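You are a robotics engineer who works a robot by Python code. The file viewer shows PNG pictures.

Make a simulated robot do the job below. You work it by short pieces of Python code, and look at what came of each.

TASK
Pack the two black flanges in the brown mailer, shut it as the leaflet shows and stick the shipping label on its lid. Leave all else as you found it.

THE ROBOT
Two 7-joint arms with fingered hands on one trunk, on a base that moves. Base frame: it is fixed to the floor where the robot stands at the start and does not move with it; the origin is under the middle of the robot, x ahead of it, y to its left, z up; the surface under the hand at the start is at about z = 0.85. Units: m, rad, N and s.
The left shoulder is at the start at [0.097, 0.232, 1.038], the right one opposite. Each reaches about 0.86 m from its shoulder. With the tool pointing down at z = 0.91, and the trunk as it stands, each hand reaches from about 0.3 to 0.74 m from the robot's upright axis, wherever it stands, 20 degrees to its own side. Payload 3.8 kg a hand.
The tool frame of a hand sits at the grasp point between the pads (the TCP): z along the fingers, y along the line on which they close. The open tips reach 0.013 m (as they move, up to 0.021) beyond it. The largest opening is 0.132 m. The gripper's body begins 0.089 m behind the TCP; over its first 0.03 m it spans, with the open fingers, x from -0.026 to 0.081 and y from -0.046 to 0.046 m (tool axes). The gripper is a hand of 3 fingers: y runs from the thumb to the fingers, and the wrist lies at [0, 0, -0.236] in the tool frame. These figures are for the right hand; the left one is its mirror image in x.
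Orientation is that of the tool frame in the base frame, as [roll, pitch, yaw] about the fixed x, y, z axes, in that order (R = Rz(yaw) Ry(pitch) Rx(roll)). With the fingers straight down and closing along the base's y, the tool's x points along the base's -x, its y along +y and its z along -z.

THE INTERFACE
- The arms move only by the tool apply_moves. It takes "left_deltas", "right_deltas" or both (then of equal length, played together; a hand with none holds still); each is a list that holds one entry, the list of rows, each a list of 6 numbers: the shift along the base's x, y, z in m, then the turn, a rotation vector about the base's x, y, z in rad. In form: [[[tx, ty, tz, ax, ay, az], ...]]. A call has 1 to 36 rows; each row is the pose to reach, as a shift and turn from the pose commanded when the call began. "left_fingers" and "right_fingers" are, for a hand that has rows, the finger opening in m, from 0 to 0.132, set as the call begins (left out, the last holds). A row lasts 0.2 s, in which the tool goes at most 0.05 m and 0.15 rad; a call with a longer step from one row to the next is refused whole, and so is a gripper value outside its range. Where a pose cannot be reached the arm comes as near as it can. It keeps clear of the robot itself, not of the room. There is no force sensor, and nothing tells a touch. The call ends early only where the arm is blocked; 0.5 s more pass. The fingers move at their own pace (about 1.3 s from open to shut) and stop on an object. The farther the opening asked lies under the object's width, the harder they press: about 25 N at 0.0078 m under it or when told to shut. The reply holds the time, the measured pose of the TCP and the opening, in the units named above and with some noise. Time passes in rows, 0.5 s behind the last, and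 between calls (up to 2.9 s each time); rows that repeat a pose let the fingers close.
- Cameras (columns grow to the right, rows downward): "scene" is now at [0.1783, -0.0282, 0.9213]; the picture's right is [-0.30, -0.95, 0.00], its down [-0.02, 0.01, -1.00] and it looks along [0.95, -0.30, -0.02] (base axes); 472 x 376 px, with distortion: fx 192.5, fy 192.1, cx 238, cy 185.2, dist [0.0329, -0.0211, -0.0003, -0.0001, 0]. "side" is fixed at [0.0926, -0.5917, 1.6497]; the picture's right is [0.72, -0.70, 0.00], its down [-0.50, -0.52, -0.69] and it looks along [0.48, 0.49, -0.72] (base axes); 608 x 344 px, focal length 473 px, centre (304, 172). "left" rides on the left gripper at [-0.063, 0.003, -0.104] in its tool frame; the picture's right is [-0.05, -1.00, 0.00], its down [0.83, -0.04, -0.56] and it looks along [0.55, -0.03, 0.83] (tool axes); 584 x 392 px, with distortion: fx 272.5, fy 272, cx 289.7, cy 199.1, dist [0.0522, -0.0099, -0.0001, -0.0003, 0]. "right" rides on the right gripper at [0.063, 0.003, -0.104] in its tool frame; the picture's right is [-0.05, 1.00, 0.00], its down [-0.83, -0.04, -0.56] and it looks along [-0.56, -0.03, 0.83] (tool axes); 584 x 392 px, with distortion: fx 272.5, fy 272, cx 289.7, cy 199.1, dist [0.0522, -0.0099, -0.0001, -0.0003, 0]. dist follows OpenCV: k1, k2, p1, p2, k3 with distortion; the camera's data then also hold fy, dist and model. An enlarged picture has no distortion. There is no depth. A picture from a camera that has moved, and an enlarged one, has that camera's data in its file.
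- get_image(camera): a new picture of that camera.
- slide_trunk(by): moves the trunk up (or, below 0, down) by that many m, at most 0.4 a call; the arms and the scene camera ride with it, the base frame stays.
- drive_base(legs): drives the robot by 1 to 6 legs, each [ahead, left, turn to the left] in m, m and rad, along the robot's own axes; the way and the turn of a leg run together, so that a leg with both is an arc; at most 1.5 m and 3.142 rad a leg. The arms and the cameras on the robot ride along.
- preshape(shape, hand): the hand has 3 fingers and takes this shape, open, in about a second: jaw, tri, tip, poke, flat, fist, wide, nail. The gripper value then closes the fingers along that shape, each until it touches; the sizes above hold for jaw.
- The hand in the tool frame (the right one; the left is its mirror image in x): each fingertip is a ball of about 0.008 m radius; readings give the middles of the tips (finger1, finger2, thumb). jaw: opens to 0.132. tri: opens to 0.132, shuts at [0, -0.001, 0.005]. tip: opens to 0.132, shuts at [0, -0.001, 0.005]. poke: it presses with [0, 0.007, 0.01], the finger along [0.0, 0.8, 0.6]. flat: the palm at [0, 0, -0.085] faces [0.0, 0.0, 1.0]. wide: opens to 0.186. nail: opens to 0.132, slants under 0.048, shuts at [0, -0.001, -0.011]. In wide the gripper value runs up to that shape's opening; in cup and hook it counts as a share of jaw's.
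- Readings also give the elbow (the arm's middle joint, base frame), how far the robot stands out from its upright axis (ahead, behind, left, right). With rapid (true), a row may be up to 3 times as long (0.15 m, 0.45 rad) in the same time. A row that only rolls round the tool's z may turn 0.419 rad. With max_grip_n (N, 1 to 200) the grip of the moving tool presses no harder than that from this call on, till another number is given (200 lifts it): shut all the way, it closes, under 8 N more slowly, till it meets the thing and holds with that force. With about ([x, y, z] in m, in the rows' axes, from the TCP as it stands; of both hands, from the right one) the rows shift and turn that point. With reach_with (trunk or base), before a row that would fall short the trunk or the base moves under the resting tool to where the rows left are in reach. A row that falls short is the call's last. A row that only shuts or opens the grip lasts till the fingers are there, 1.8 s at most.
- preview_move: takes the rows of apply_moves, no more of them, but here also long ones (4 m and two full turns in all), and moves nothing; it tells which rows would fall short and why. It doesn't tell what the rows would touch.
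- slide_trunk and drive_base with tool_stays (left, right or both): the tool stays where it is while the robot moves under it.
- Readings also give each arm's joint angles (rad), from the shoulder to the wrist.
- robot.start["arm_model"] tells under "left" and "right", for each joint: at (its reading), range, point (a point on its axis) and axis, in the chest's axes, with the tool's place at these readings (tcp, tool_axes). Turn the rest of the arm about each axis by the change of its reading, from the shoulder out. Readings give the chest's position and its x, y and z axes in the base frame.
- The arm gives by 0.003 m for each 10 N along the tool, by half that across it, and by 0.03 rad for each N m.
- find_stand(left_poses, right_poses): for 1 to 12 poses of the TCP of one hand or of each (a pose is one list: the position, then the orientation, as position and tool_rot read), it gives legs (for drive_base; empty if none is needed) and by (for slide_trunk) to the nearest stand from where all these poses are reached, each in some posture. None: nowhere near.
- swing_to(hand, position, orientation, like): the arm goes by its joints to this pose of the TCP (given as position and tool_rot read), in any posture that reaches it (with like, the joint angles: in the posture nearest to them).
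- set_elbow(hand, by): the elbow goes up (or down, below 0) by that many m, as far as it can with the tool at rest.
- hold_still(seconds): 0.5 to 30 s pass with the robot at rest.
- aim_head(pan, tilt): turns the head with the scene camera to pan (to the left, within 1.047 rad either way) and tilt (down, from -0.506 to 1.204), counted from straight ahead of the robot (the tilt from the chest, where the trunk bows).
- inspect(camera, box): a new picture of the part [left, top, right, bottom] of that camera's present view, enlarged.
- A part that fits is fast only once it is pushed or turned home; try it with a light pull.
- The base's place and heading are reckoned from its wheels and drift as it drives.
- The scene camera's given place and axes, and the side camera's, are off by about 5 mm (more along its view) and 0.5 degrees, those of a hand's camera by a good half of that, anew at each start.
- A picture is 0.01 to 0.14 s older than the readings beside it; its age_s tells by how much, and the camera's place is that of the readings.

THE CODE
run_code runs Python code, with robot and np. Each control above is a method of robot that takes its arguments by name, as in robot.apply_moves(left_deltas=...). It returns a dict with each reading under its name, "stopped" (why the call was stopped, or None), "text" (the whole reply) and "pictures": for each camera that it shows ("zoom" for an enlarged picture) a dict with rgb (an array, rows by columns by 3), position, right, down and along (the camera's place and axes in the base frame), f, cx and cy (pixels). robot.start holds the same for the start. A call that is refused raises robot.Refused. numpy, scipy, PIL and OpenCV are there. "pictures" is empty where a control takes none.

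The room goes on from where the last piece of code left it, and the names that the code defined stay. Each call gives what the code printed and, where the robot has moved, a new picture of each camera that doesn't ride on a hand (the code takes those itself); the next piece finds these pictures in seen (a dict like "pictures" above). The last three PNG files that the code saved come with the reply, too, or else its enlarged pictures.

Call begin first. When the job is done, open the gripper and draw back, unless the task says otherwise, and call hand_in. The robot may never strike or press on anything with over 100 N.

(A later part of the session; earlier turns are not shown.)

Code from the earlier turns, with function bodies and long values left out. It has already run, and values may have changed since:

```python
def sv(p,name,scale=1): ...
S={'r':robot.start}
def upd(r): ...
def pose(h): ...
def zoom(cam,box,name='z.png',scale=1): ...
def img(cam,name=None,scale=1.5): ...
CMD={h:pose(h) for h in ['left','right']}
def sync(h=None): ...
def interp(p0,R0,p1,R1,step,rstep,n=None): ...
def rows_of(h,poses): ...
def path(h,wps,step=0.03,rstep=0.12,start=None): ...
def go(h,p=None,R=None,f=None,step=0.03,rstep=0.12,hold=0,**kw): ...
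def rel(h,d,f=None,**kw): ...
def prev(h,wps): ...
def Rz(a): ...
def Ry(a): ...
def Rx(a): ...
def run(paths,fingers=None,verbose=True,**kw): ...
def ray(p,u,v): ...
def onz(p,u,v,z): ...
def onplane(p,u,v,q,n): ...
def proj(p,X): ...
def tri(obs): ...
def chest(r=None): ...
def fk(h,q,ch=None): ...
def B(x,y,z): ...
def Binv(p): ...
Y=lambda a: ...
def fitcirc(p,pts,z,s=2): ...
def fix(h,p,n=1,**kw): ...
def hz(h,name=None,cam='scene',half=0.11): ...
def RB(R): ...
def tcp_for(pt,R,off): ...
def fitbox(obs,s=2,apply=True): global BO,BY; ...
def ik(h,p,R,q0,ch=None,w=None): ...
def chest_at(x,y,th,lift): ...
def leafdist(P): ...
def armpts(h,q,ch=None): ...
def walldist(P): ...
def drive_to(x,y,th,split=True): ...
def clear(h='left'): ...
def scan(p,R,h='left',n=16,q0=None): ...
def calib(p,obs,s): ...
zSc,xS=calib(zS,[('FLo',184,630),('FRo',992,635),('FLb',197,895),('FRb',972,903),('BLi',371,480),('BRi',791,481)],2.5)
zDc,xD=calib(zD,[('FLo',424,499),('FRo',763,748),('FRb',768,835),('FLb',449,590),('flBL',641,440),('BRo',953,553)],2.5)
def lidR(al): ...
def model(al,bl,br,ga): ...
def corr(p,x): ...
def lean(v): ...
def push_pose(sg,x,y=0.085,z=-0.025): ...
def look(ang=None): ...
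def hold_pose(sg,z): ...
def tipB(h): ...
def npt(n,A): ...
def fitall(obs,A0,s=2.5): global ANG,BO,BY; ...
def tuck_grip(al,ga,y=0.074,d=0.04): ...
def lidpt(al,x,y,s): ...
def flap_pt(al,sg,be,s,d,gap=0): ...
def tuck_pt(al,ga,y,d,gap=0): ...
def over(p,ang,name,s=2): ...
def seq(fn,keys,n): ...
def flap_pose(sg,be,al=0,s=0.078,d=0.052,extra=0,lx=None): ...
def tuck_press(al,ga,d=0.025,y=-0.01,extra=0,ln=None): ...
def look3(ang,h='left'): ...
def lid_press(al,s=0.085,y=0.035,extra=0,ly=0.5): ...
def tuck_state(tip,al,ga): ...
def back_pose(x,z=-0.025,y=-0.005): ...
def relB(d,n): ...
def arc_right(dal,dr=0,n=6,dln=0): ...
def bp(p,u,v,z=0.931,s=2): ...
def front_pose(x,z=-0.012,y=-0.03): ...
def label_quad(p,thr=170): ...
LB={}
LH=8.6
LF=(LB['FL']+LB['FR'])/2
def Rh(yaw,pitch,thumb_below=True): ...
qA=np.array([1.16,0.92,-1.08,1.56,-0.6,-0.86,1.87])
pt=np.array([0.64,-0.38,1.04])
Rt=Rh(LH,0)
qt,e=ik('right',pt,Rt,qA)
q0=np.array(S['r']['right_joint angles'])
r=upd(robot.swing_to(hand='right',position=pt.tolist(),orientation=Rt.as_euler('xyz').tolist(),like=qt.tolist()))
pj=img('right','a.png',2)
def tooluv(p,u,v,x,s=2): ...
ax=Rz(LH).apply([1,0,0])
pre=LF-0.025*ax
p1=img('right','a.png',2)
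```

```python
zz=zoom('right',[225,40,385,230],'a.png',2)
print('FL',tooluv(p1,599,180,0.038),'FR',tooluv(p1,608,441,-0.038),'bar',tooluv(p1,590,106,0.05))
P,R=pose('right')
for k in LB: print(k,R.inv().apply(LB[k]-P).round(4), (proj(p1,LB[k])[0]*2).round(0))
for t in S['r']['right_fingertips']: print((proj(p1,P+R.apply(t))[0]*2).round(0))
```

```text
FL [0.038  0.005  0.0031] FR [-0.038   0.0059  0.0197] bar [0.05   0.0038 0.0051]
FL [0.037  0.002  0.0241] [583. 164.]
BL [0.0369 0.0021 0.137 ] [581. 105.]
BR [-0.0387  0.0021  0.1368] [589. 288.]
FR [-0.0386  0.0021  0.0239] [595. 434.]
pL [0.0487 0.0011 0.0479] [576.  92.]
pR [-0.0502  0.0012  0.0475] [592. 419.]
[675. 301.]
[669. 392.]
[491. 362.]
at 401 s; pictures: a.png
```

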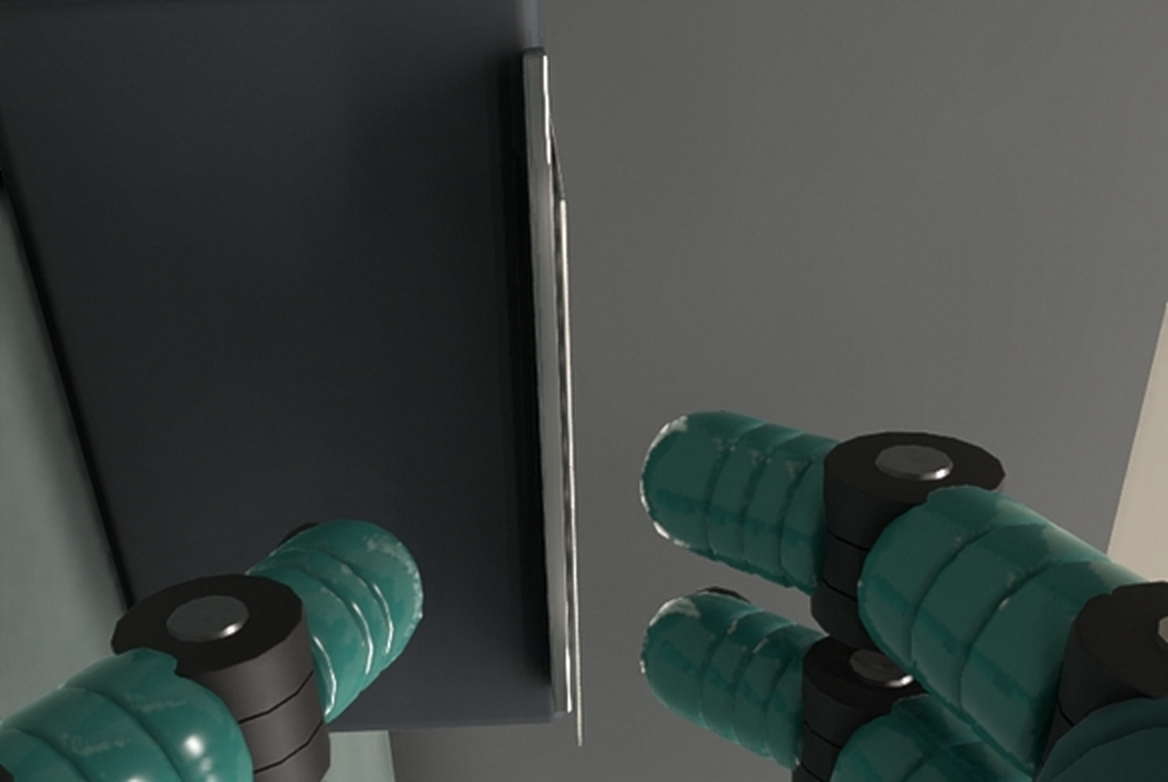

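```python
g=LF+[0,0,0.003]
run({'right':path('right',[(g-0.022*ax,None),(g+0.004*ax,None)],0.008)})
p1=img('right','a.png',2); zj=zoom('scene',[275,180,365,240],'b.png',2); zs=zoom('side',[395,165,475,225],'c.png',2)
```

```text
right at [ 0.6876 -0.3245  0.9249] err mm [ 0.8  0.9 -0.1] rot err [-0.001 -0.002  0.001] open 0.0254 q [1.161, 0.916, -1.108, 1.546, -0.607, -0.866, 1.894]
at 402 s; pictures: scene, side, a.png, b.png, c.png
```

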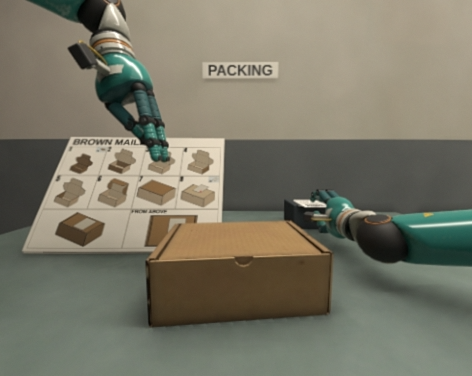

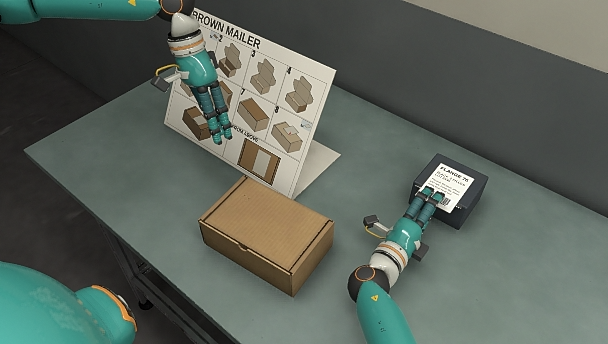

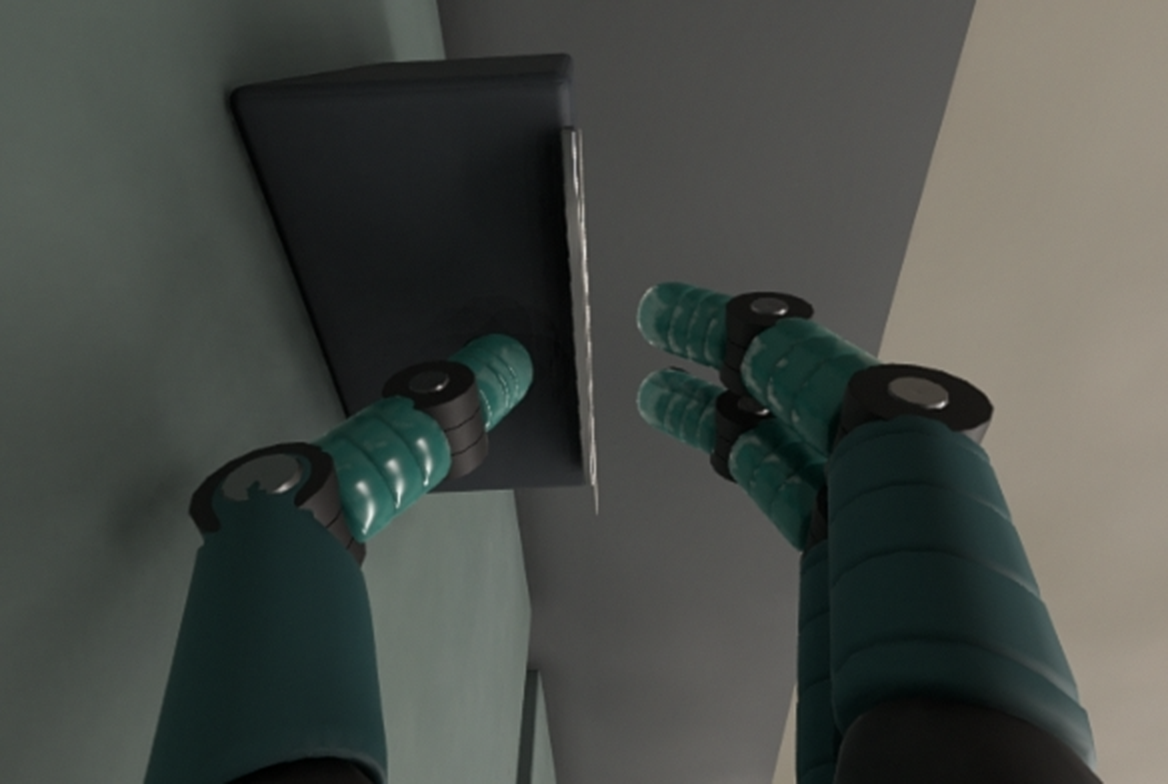

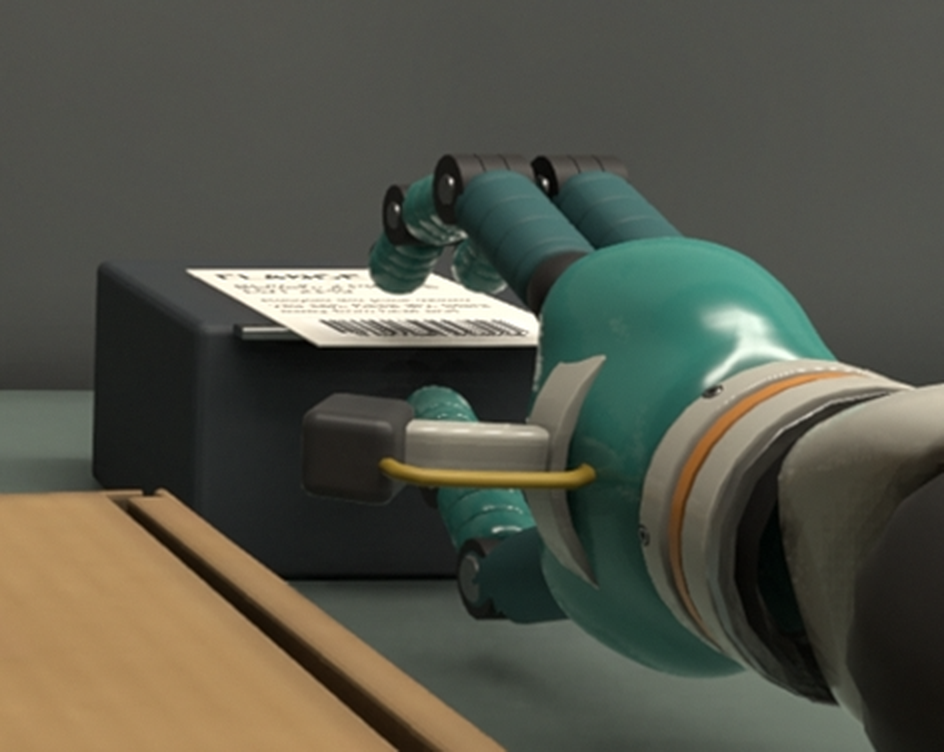

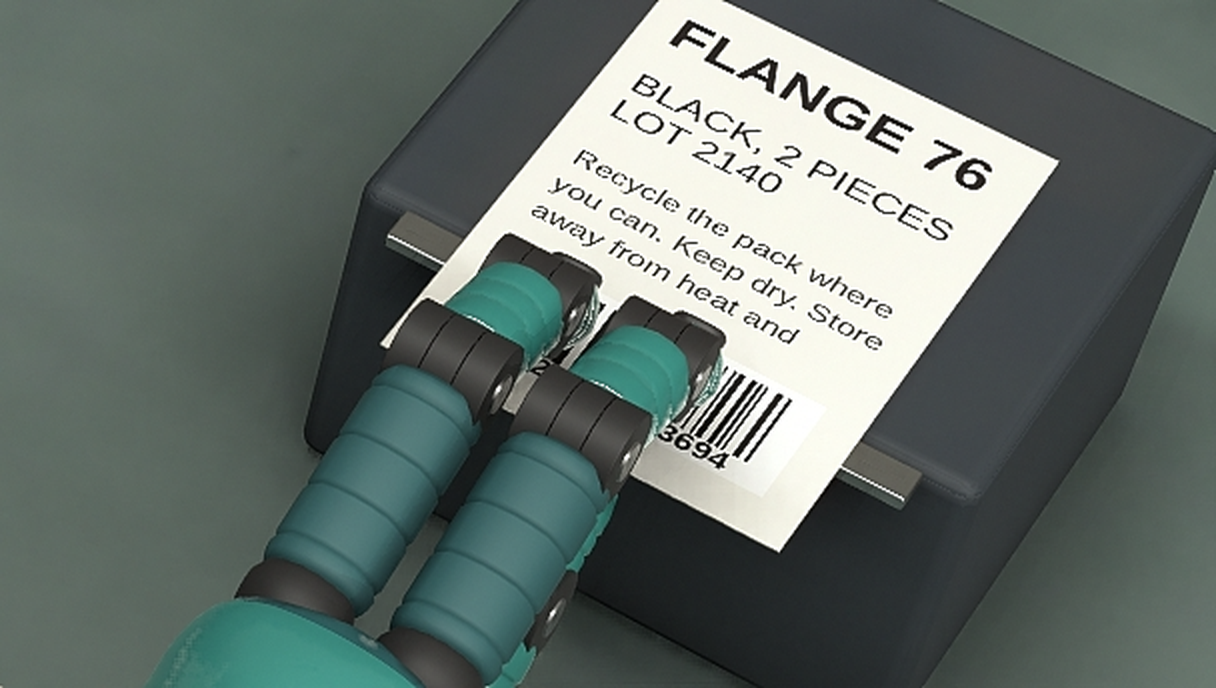

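```python
print('FR',tooluv(p1,598-3,514-8,-0.038),'bar',tooluv(p1,578-3,130-8,0.049),tooluv(p1,594-3,486-8,-0.05))
g=LF+[0,0,0.0035]+0.006*ax
go('right',g,f=0.008,hold=4)
print(S['r']['right_fingertips'])
zz=zoom('right',[225,100,385,270],'a.png',2); zs=zoom('side',[395,165,475,225],'c.png',2)
```

```text
FR [-0.038   0.0011 -0.0046] bar [0.049  0.0008 0.0057] [-0.05    0.      0.0192]
right at [ 0.6886 -0.3242  0.9242] err mm [-0.2  0.9 -1.3] rot err [-0.002 -0.002  0.   ] open 0.0084 q [1.164, 0.913, -1.108, 1.539, -0.606, -0.86, 1.894]
[[0.0128, 0.0072, 0.0033], [-0.0115, 0.0076, 0.004], [0.0005, -0.0076, 0.0006]]
at 404 s; pictures: scene, side, a.png, c.png
```

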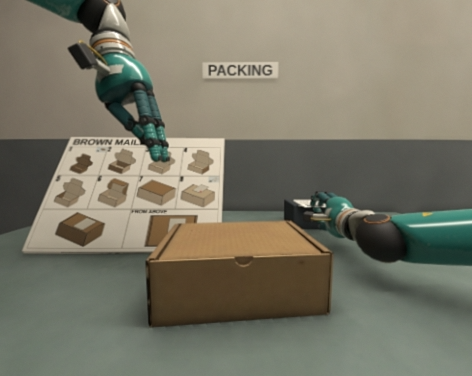

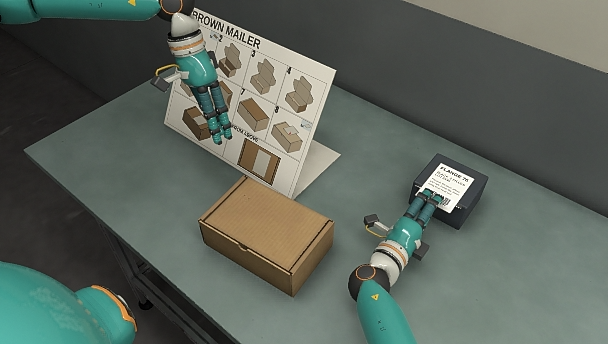

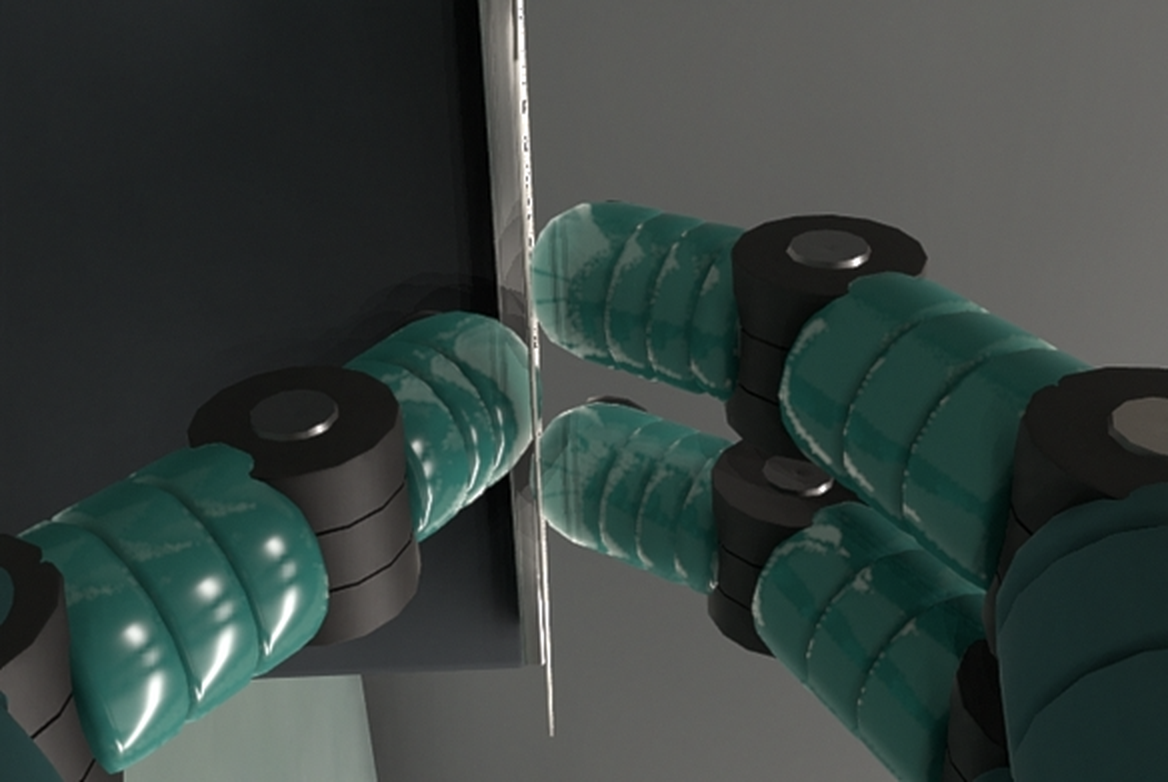

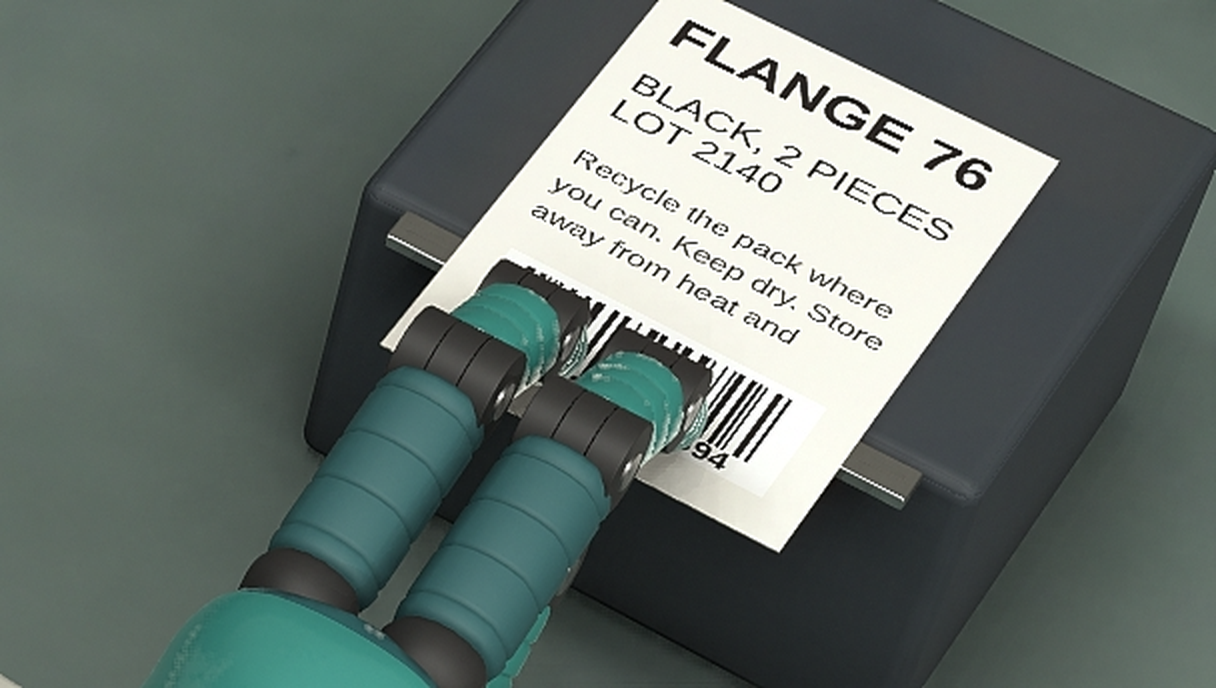

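```python
go('right',f=0.016,hold=3); print(S['r']['right_fingertips'])
zz=zoom('right',[225,100,385,270],'a.png',2)
g=LF+[0,0,0.003]+0.010*ax
go('right',g,hold=1)
go('right',f=0.0,hold=5,max_grip_n=12)
print(S['r']['right_fingertips'])
zz=zoom('right',[225,100,385,270],'b.png',2); zs=zoom('side',[395,165,475,225],'c.png',2)
```

```text
right at [ 0.6885 -0.3242  0.924 ] err mm [-0.3  0.9 -1.5] rot err [-0.002 -0.002  0.   ] open 0.0165 q [1.164, 0.913, -1.108, 1.539, -0.606, -0.86, 1.894]
[[0.0124, 0.0159, 0.005], [-0.0122, 0.0159, 0.0043], [0.0001, -0.0179, 0.0047]]
right at [ 0.6915 -0.3227  0.9241] err mm [-1.2  1.8 -0.9] rot err [-0.002 -0.002  0.   ] open 0.0165 q [1.168, 0.904, -1.107, 1.524, -0.607, -0.852, 1.894]
right at [ 0.6919 -0.3234  0.9239] err mm [-0.8  1.1 -1.1] rot err [-0.002 -0.003  0.   ] open 0.0002 q [1.169, 0.904, -1.107, 1.52, -0.607, -0.85, 1.895]
[[0.012, 0.0072, 0.0046], [-0.0117, 0.0073, 0.005], [0.0001, -0.0065, 0.0035]]
at 407 s; pictures: scene, side, a.png, b.png, c.png
```

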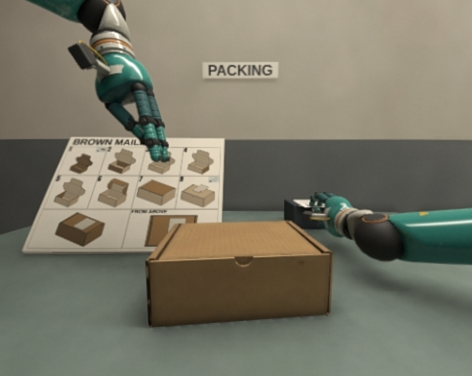

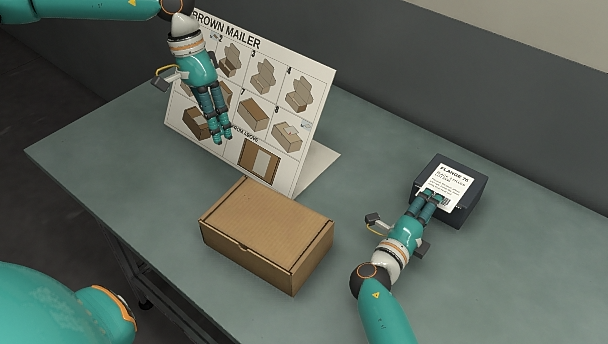

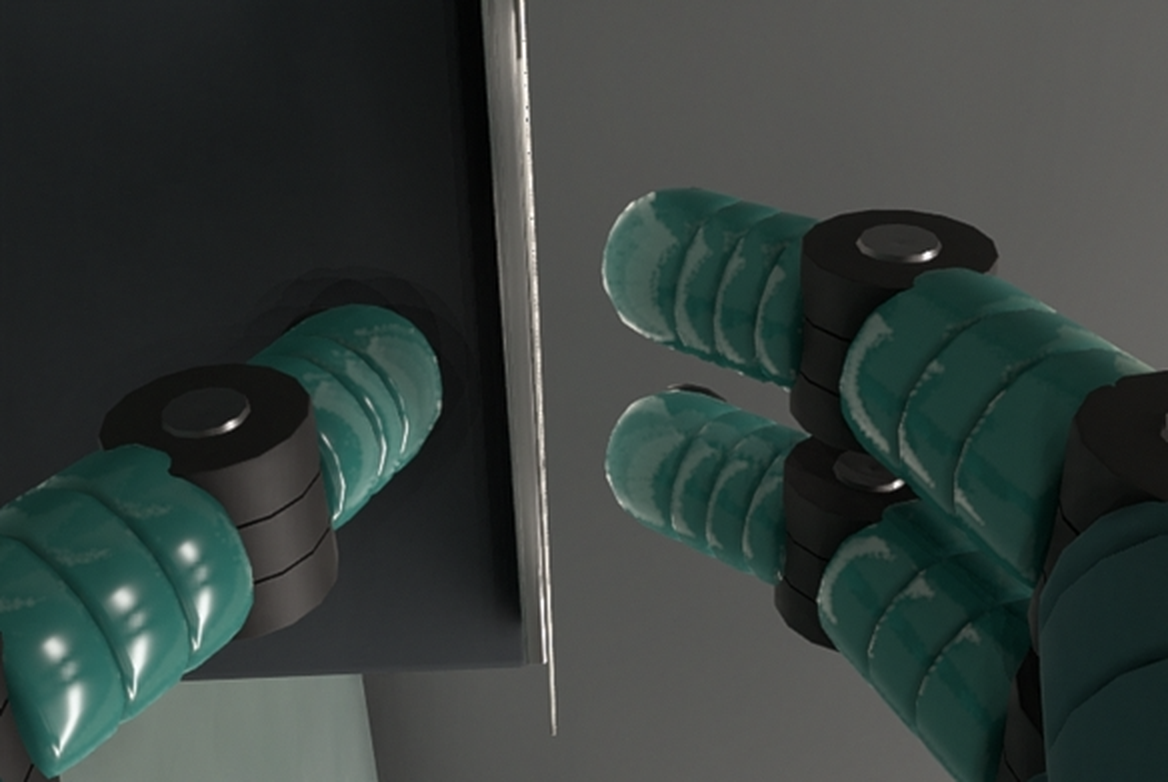

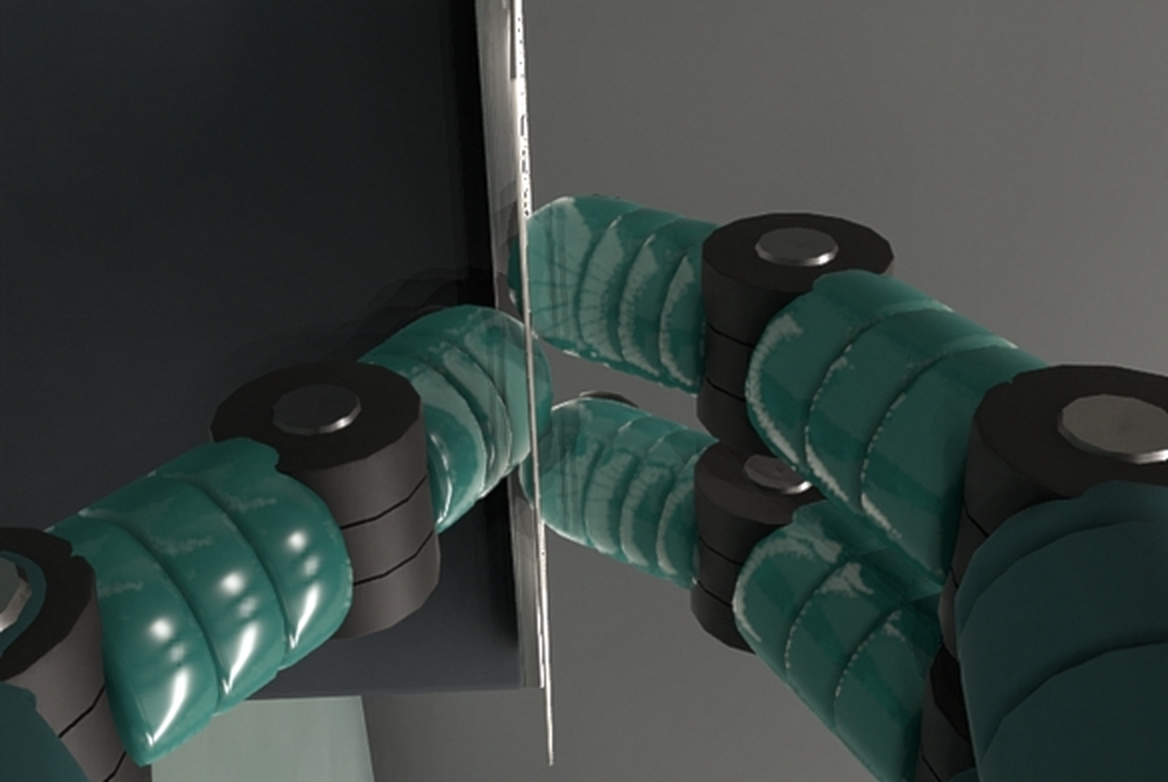

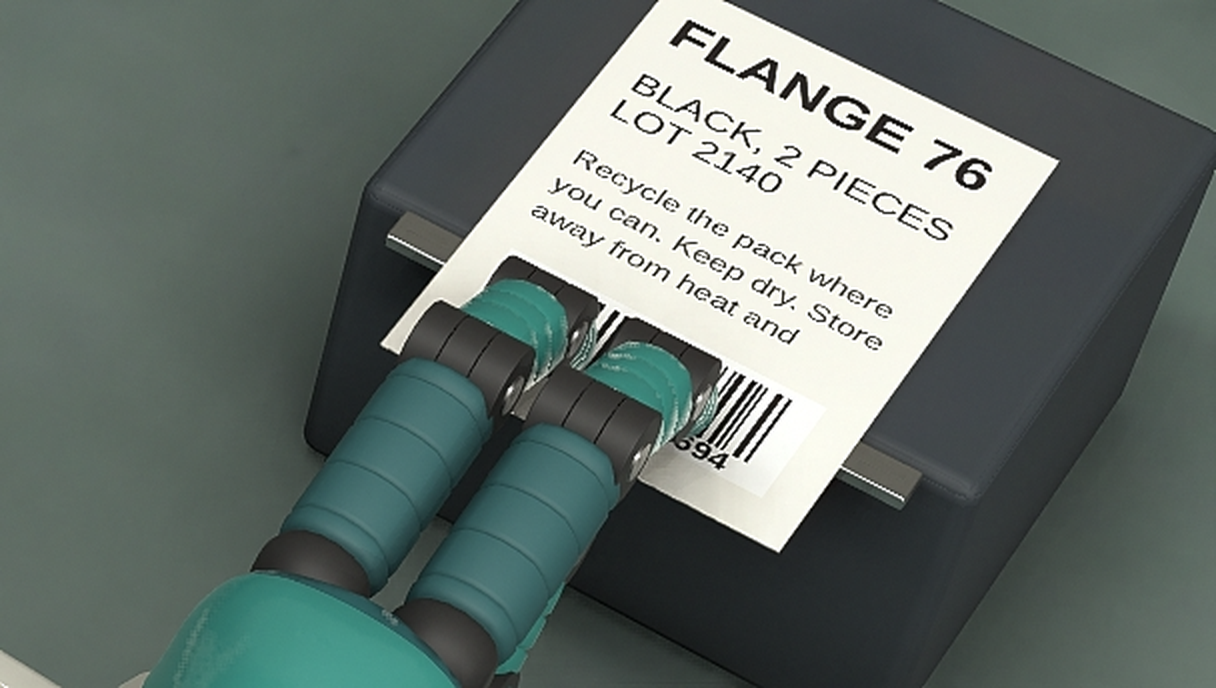

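```python
g0=CMD['right'][0].copy()
run({'right':path('right',[(g0+[0,0,0.008]-0.002*ax,None)],0.002)})
print(S['r']['right_fingertips'])
zz=img('right','a.png',2); zj=zoom('scene',[275,180,365,240],'b.png',2); zs=zoom('side',[395,145,495,235],'c.png',2)
```

```text
right at [ 0.6911 -0.3232  0.9316] err mm [ 0.3  1.6 -1.4] rot err [-0.002 -0.002  0.001] open 0.0002 q [1.175, 0.916, -1.101, 1.543, -0.583, -0.857, 1.873]
[[0.0125, 0.006, 0.005], [-0.0122, 0.0061, 0.0047], [0.0001, -0.0065, 0.0035]]
at 409 s; pictures: scene, side, a.png, b.png, c.png
```

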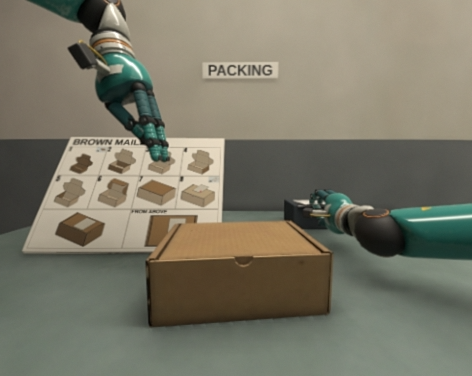

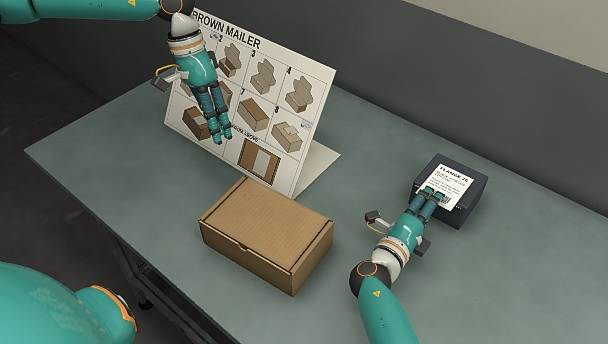

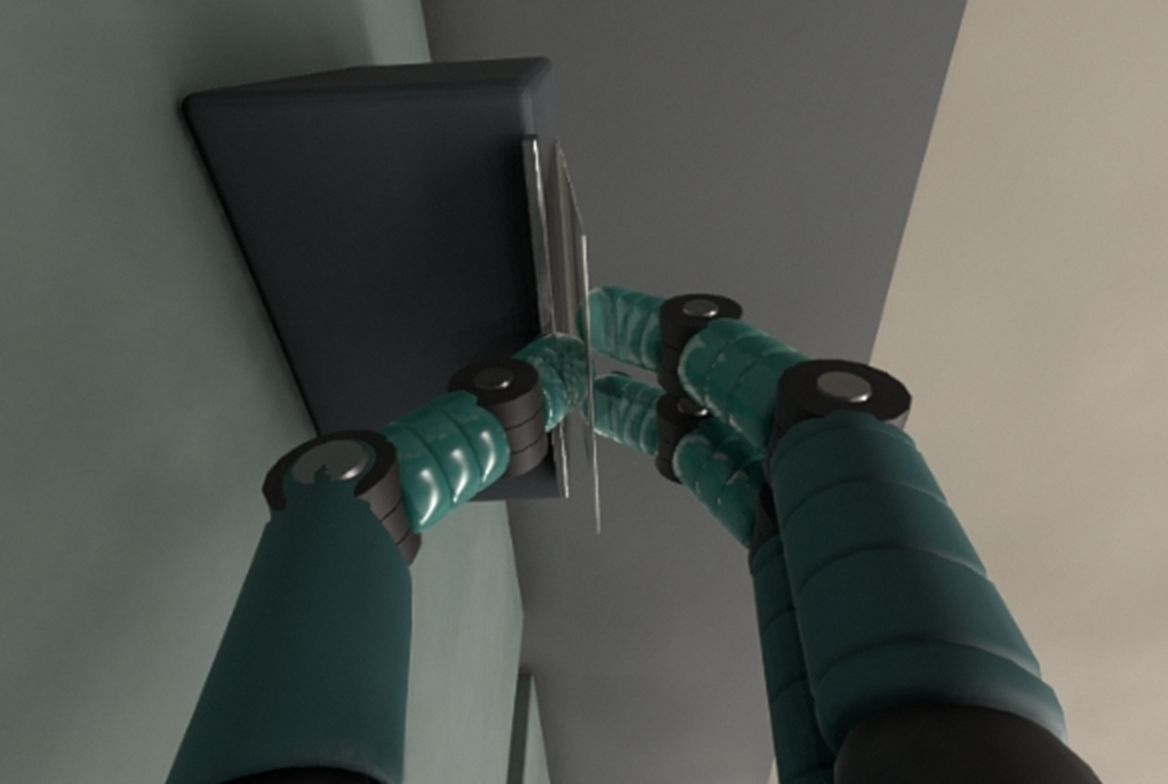

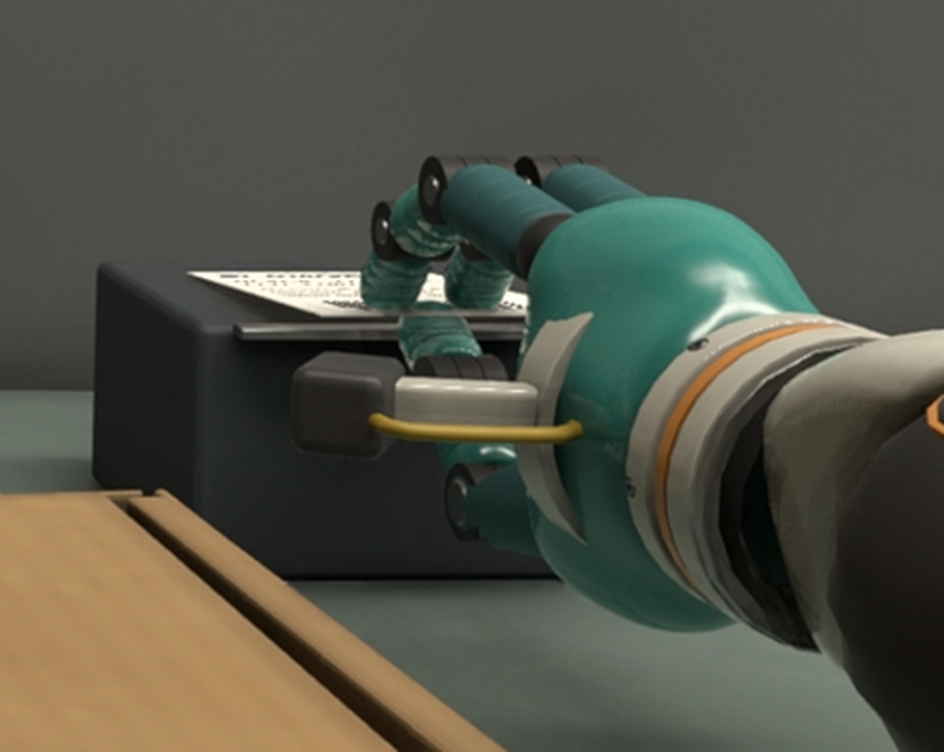

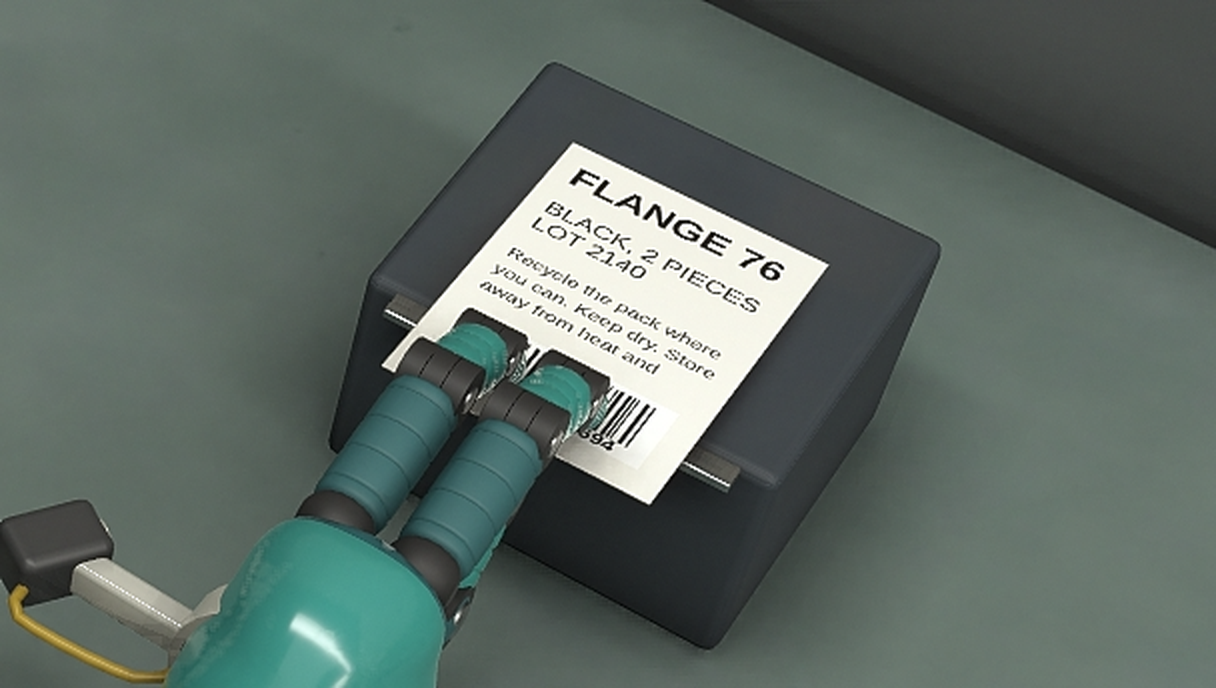

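```python
run({'right':path('right',[(g0+[0,0,0.04]-0.002*ax,None)],0.004)})
print(S['r']['right_fingertips'])
zz=img('right','a.png',2); zj=zoom('scene',[270,165,370,240],'b.png',2); zs=zoom('side',[395,135,495,235],'c.png',2)
```

```text
right at [ 0.6924 -0.3245  0.9638] err mm [ 1.6  0.3 -1.2] rot err [-0.002 -0.002  0.001] open 0.0002 q [1.227, 0.967, -1.105, 1.607, -0.489, -0.876, 1.819]
[[0.0125, 0.006, 0.005], [-0.0122, 0.0061, 0.0047], [0.0001, -0.0065, 0.0035]]
at 411 s; pictures: scene, side, a.png, b.png, c.png
```

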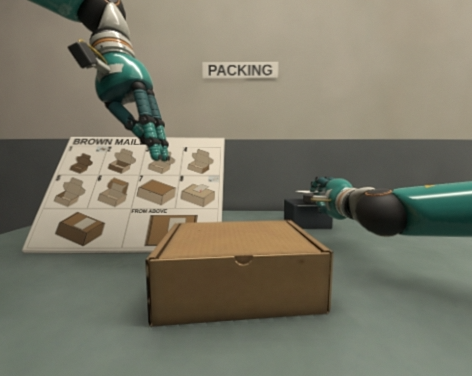

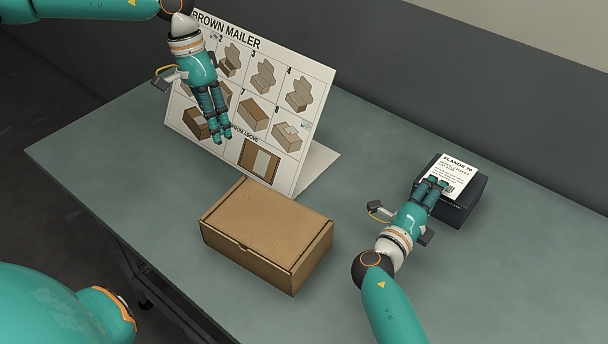

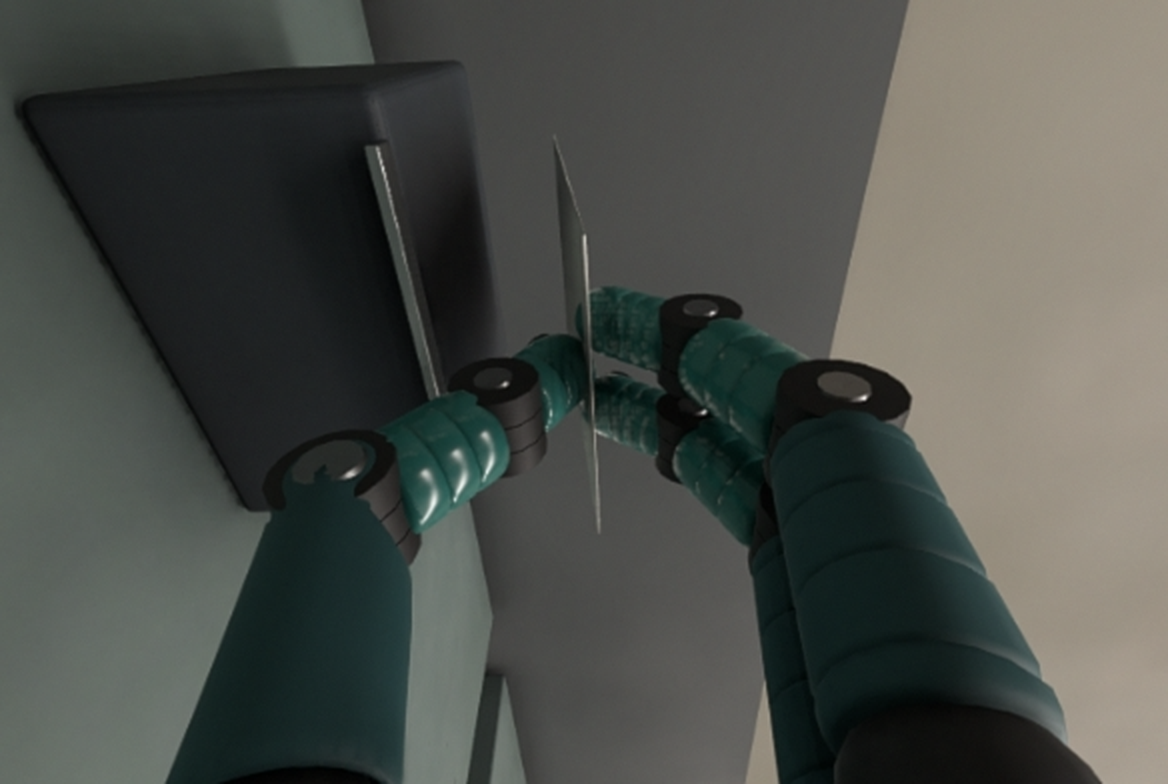

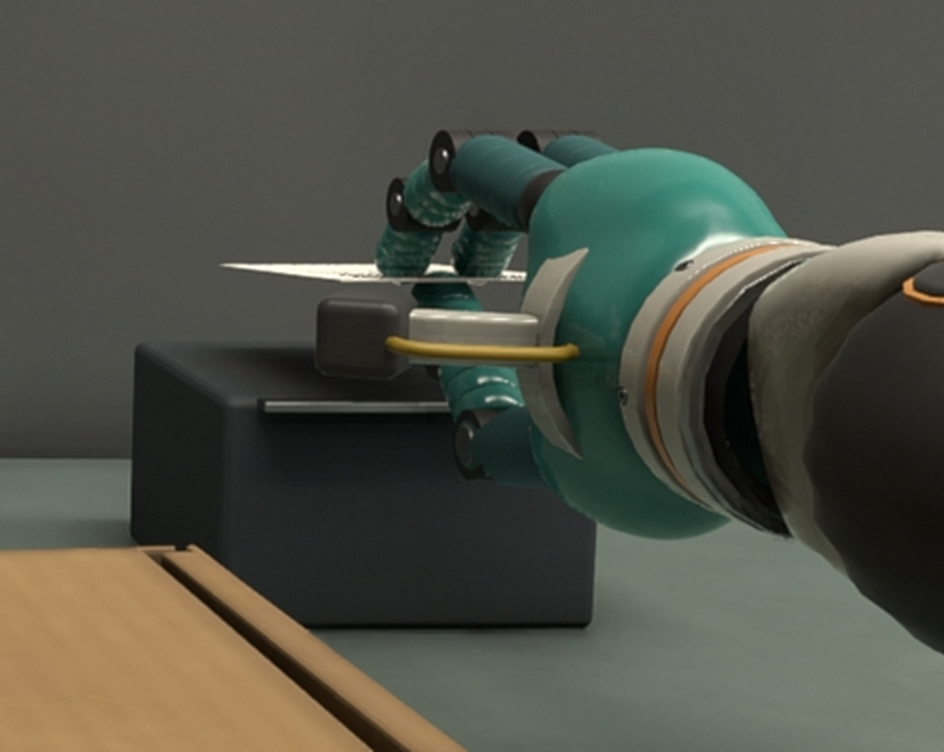

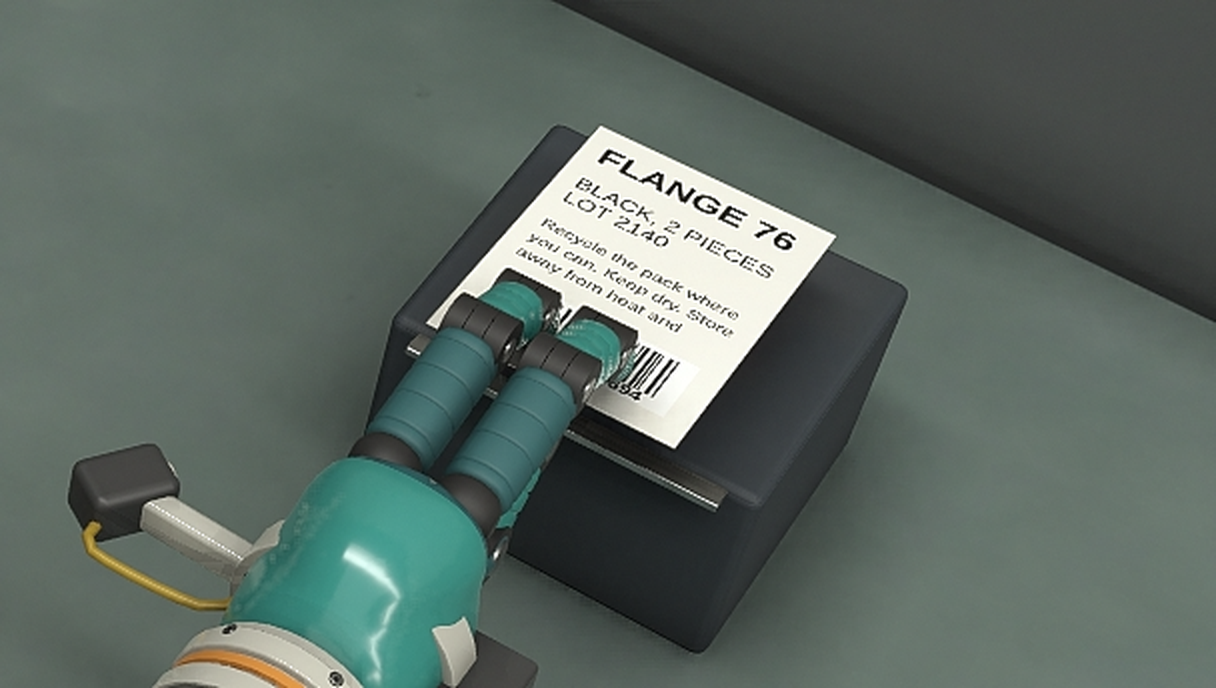

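```python
run({'right':path('right',[(g0+[0,0,0.10]-0.01*ax,None)],0.015)})
zD0=corr(zoom('side',[180,160,350,305],'a.png',2),xD)
r=upd(robot.drive_base(legs=[[-0.15,0.03,0.0]])); sync(); print(r['text'])
```

```text
right at [ 0.6838 -0.3246  1.0234] err mm [ 1.   1.4 -1.6] rot err [-0.002 -0.001  0.001] open 0.0002 q [1.304, 1.054, -1.086, 1.731, -0.323, -0.92, 1.71]
clock: 414.0
left_position: [0.2752, 0.0341, 1.0591]
left_tool_rot: [2.838, 0.016, -0.045]
left_opening: 0.0
left_shape: flat
left_fingertips: [[-0.0115, 0.023, 0.0161], [0.0129, 0.0224, 0.0155], [-0.0009, 0.0215, 0.0025]]
left_joint angles: [2.375, 1.164, -1.902, 1.536, -0.775, 1.299, 2.075]
left_elbow: [0.0224, 0.2528, 1.3101]
right_position: [0.5299, -0.3124, 1.0239]
right_tool_rot: [1.569, 0.002, 1.72]
right_opening: 0.0002
right_shape: jaw
right_fingertips: [[0.0125, 0.006, 0.005], [-0.0122, 0.0061, 0.0047], [0.0001, -0.0065, 0.0035]]
right_joint angles: [1.306, 1.054, -1.084, 1.731, -0.321, -0.92, 1.709]
right_elbow: [0.1266, -0.5917, 1.0608]
trunk travel left (down, up): [-0.431, 0.051]
robot x, y, heading: [-0.2178, -0.1767, 0.117]
stands out: [0.748, 0.28, 0.482, 0.515]
chest position: [-0.2014, -0.1803, 1.1353]
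chest axes: [[0.9392, 0.1098, -0.3255], [-0.1161, 0.9932, 0.0], [0.3233, 0.0378, 0.9456]]
head pan, tilt: [0.002, 0.099]
at 414 s; pictures: scene, side, a.png
```

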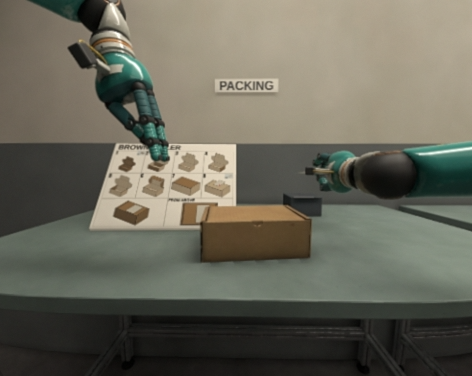

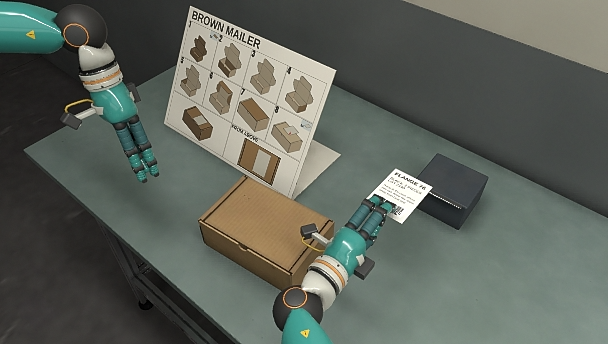

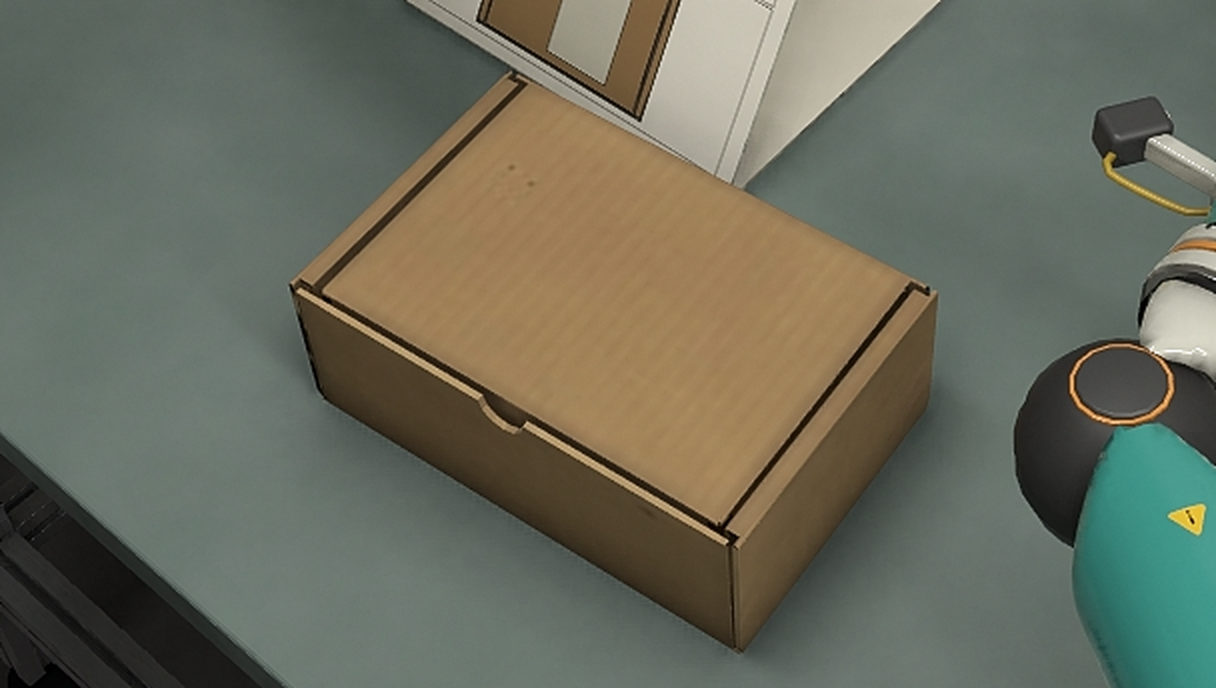

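```python
cD={'FL':(290,285),'BL':(510,70),'BR':(938,292),'FR':(738,545)}
for k,(u,v) in cD.items(): print(k,bp(zD0,u,v,0.931))
print('lid',bp(zD0,324,290),bp(zD0,527,83),bp(zD0,908,283),bp(zD0,718,523))
zD1=corr(zoom('side',[340,155,450,255],'a.png',2),xD)
zS1=corr(zoom('scene',[190,140,370,275],'b.png',2),xS)
zH1=img('right','c.png',2)
```

```text
FL [-139.7  106.9    0. ]
BL [  2.1 106.2   0. ]
BR [   1.4 -112.3    0. ]
FR [-138.8 -110.2    0. ]
lid [-134.1   93.9    0. ] [ 0.1 95.3  0. ] [ -1.4 -99.9  -0. ] [-135.2  -98.9    0. ]
at 414 s; pictures: a.png, b.png, c.png
```

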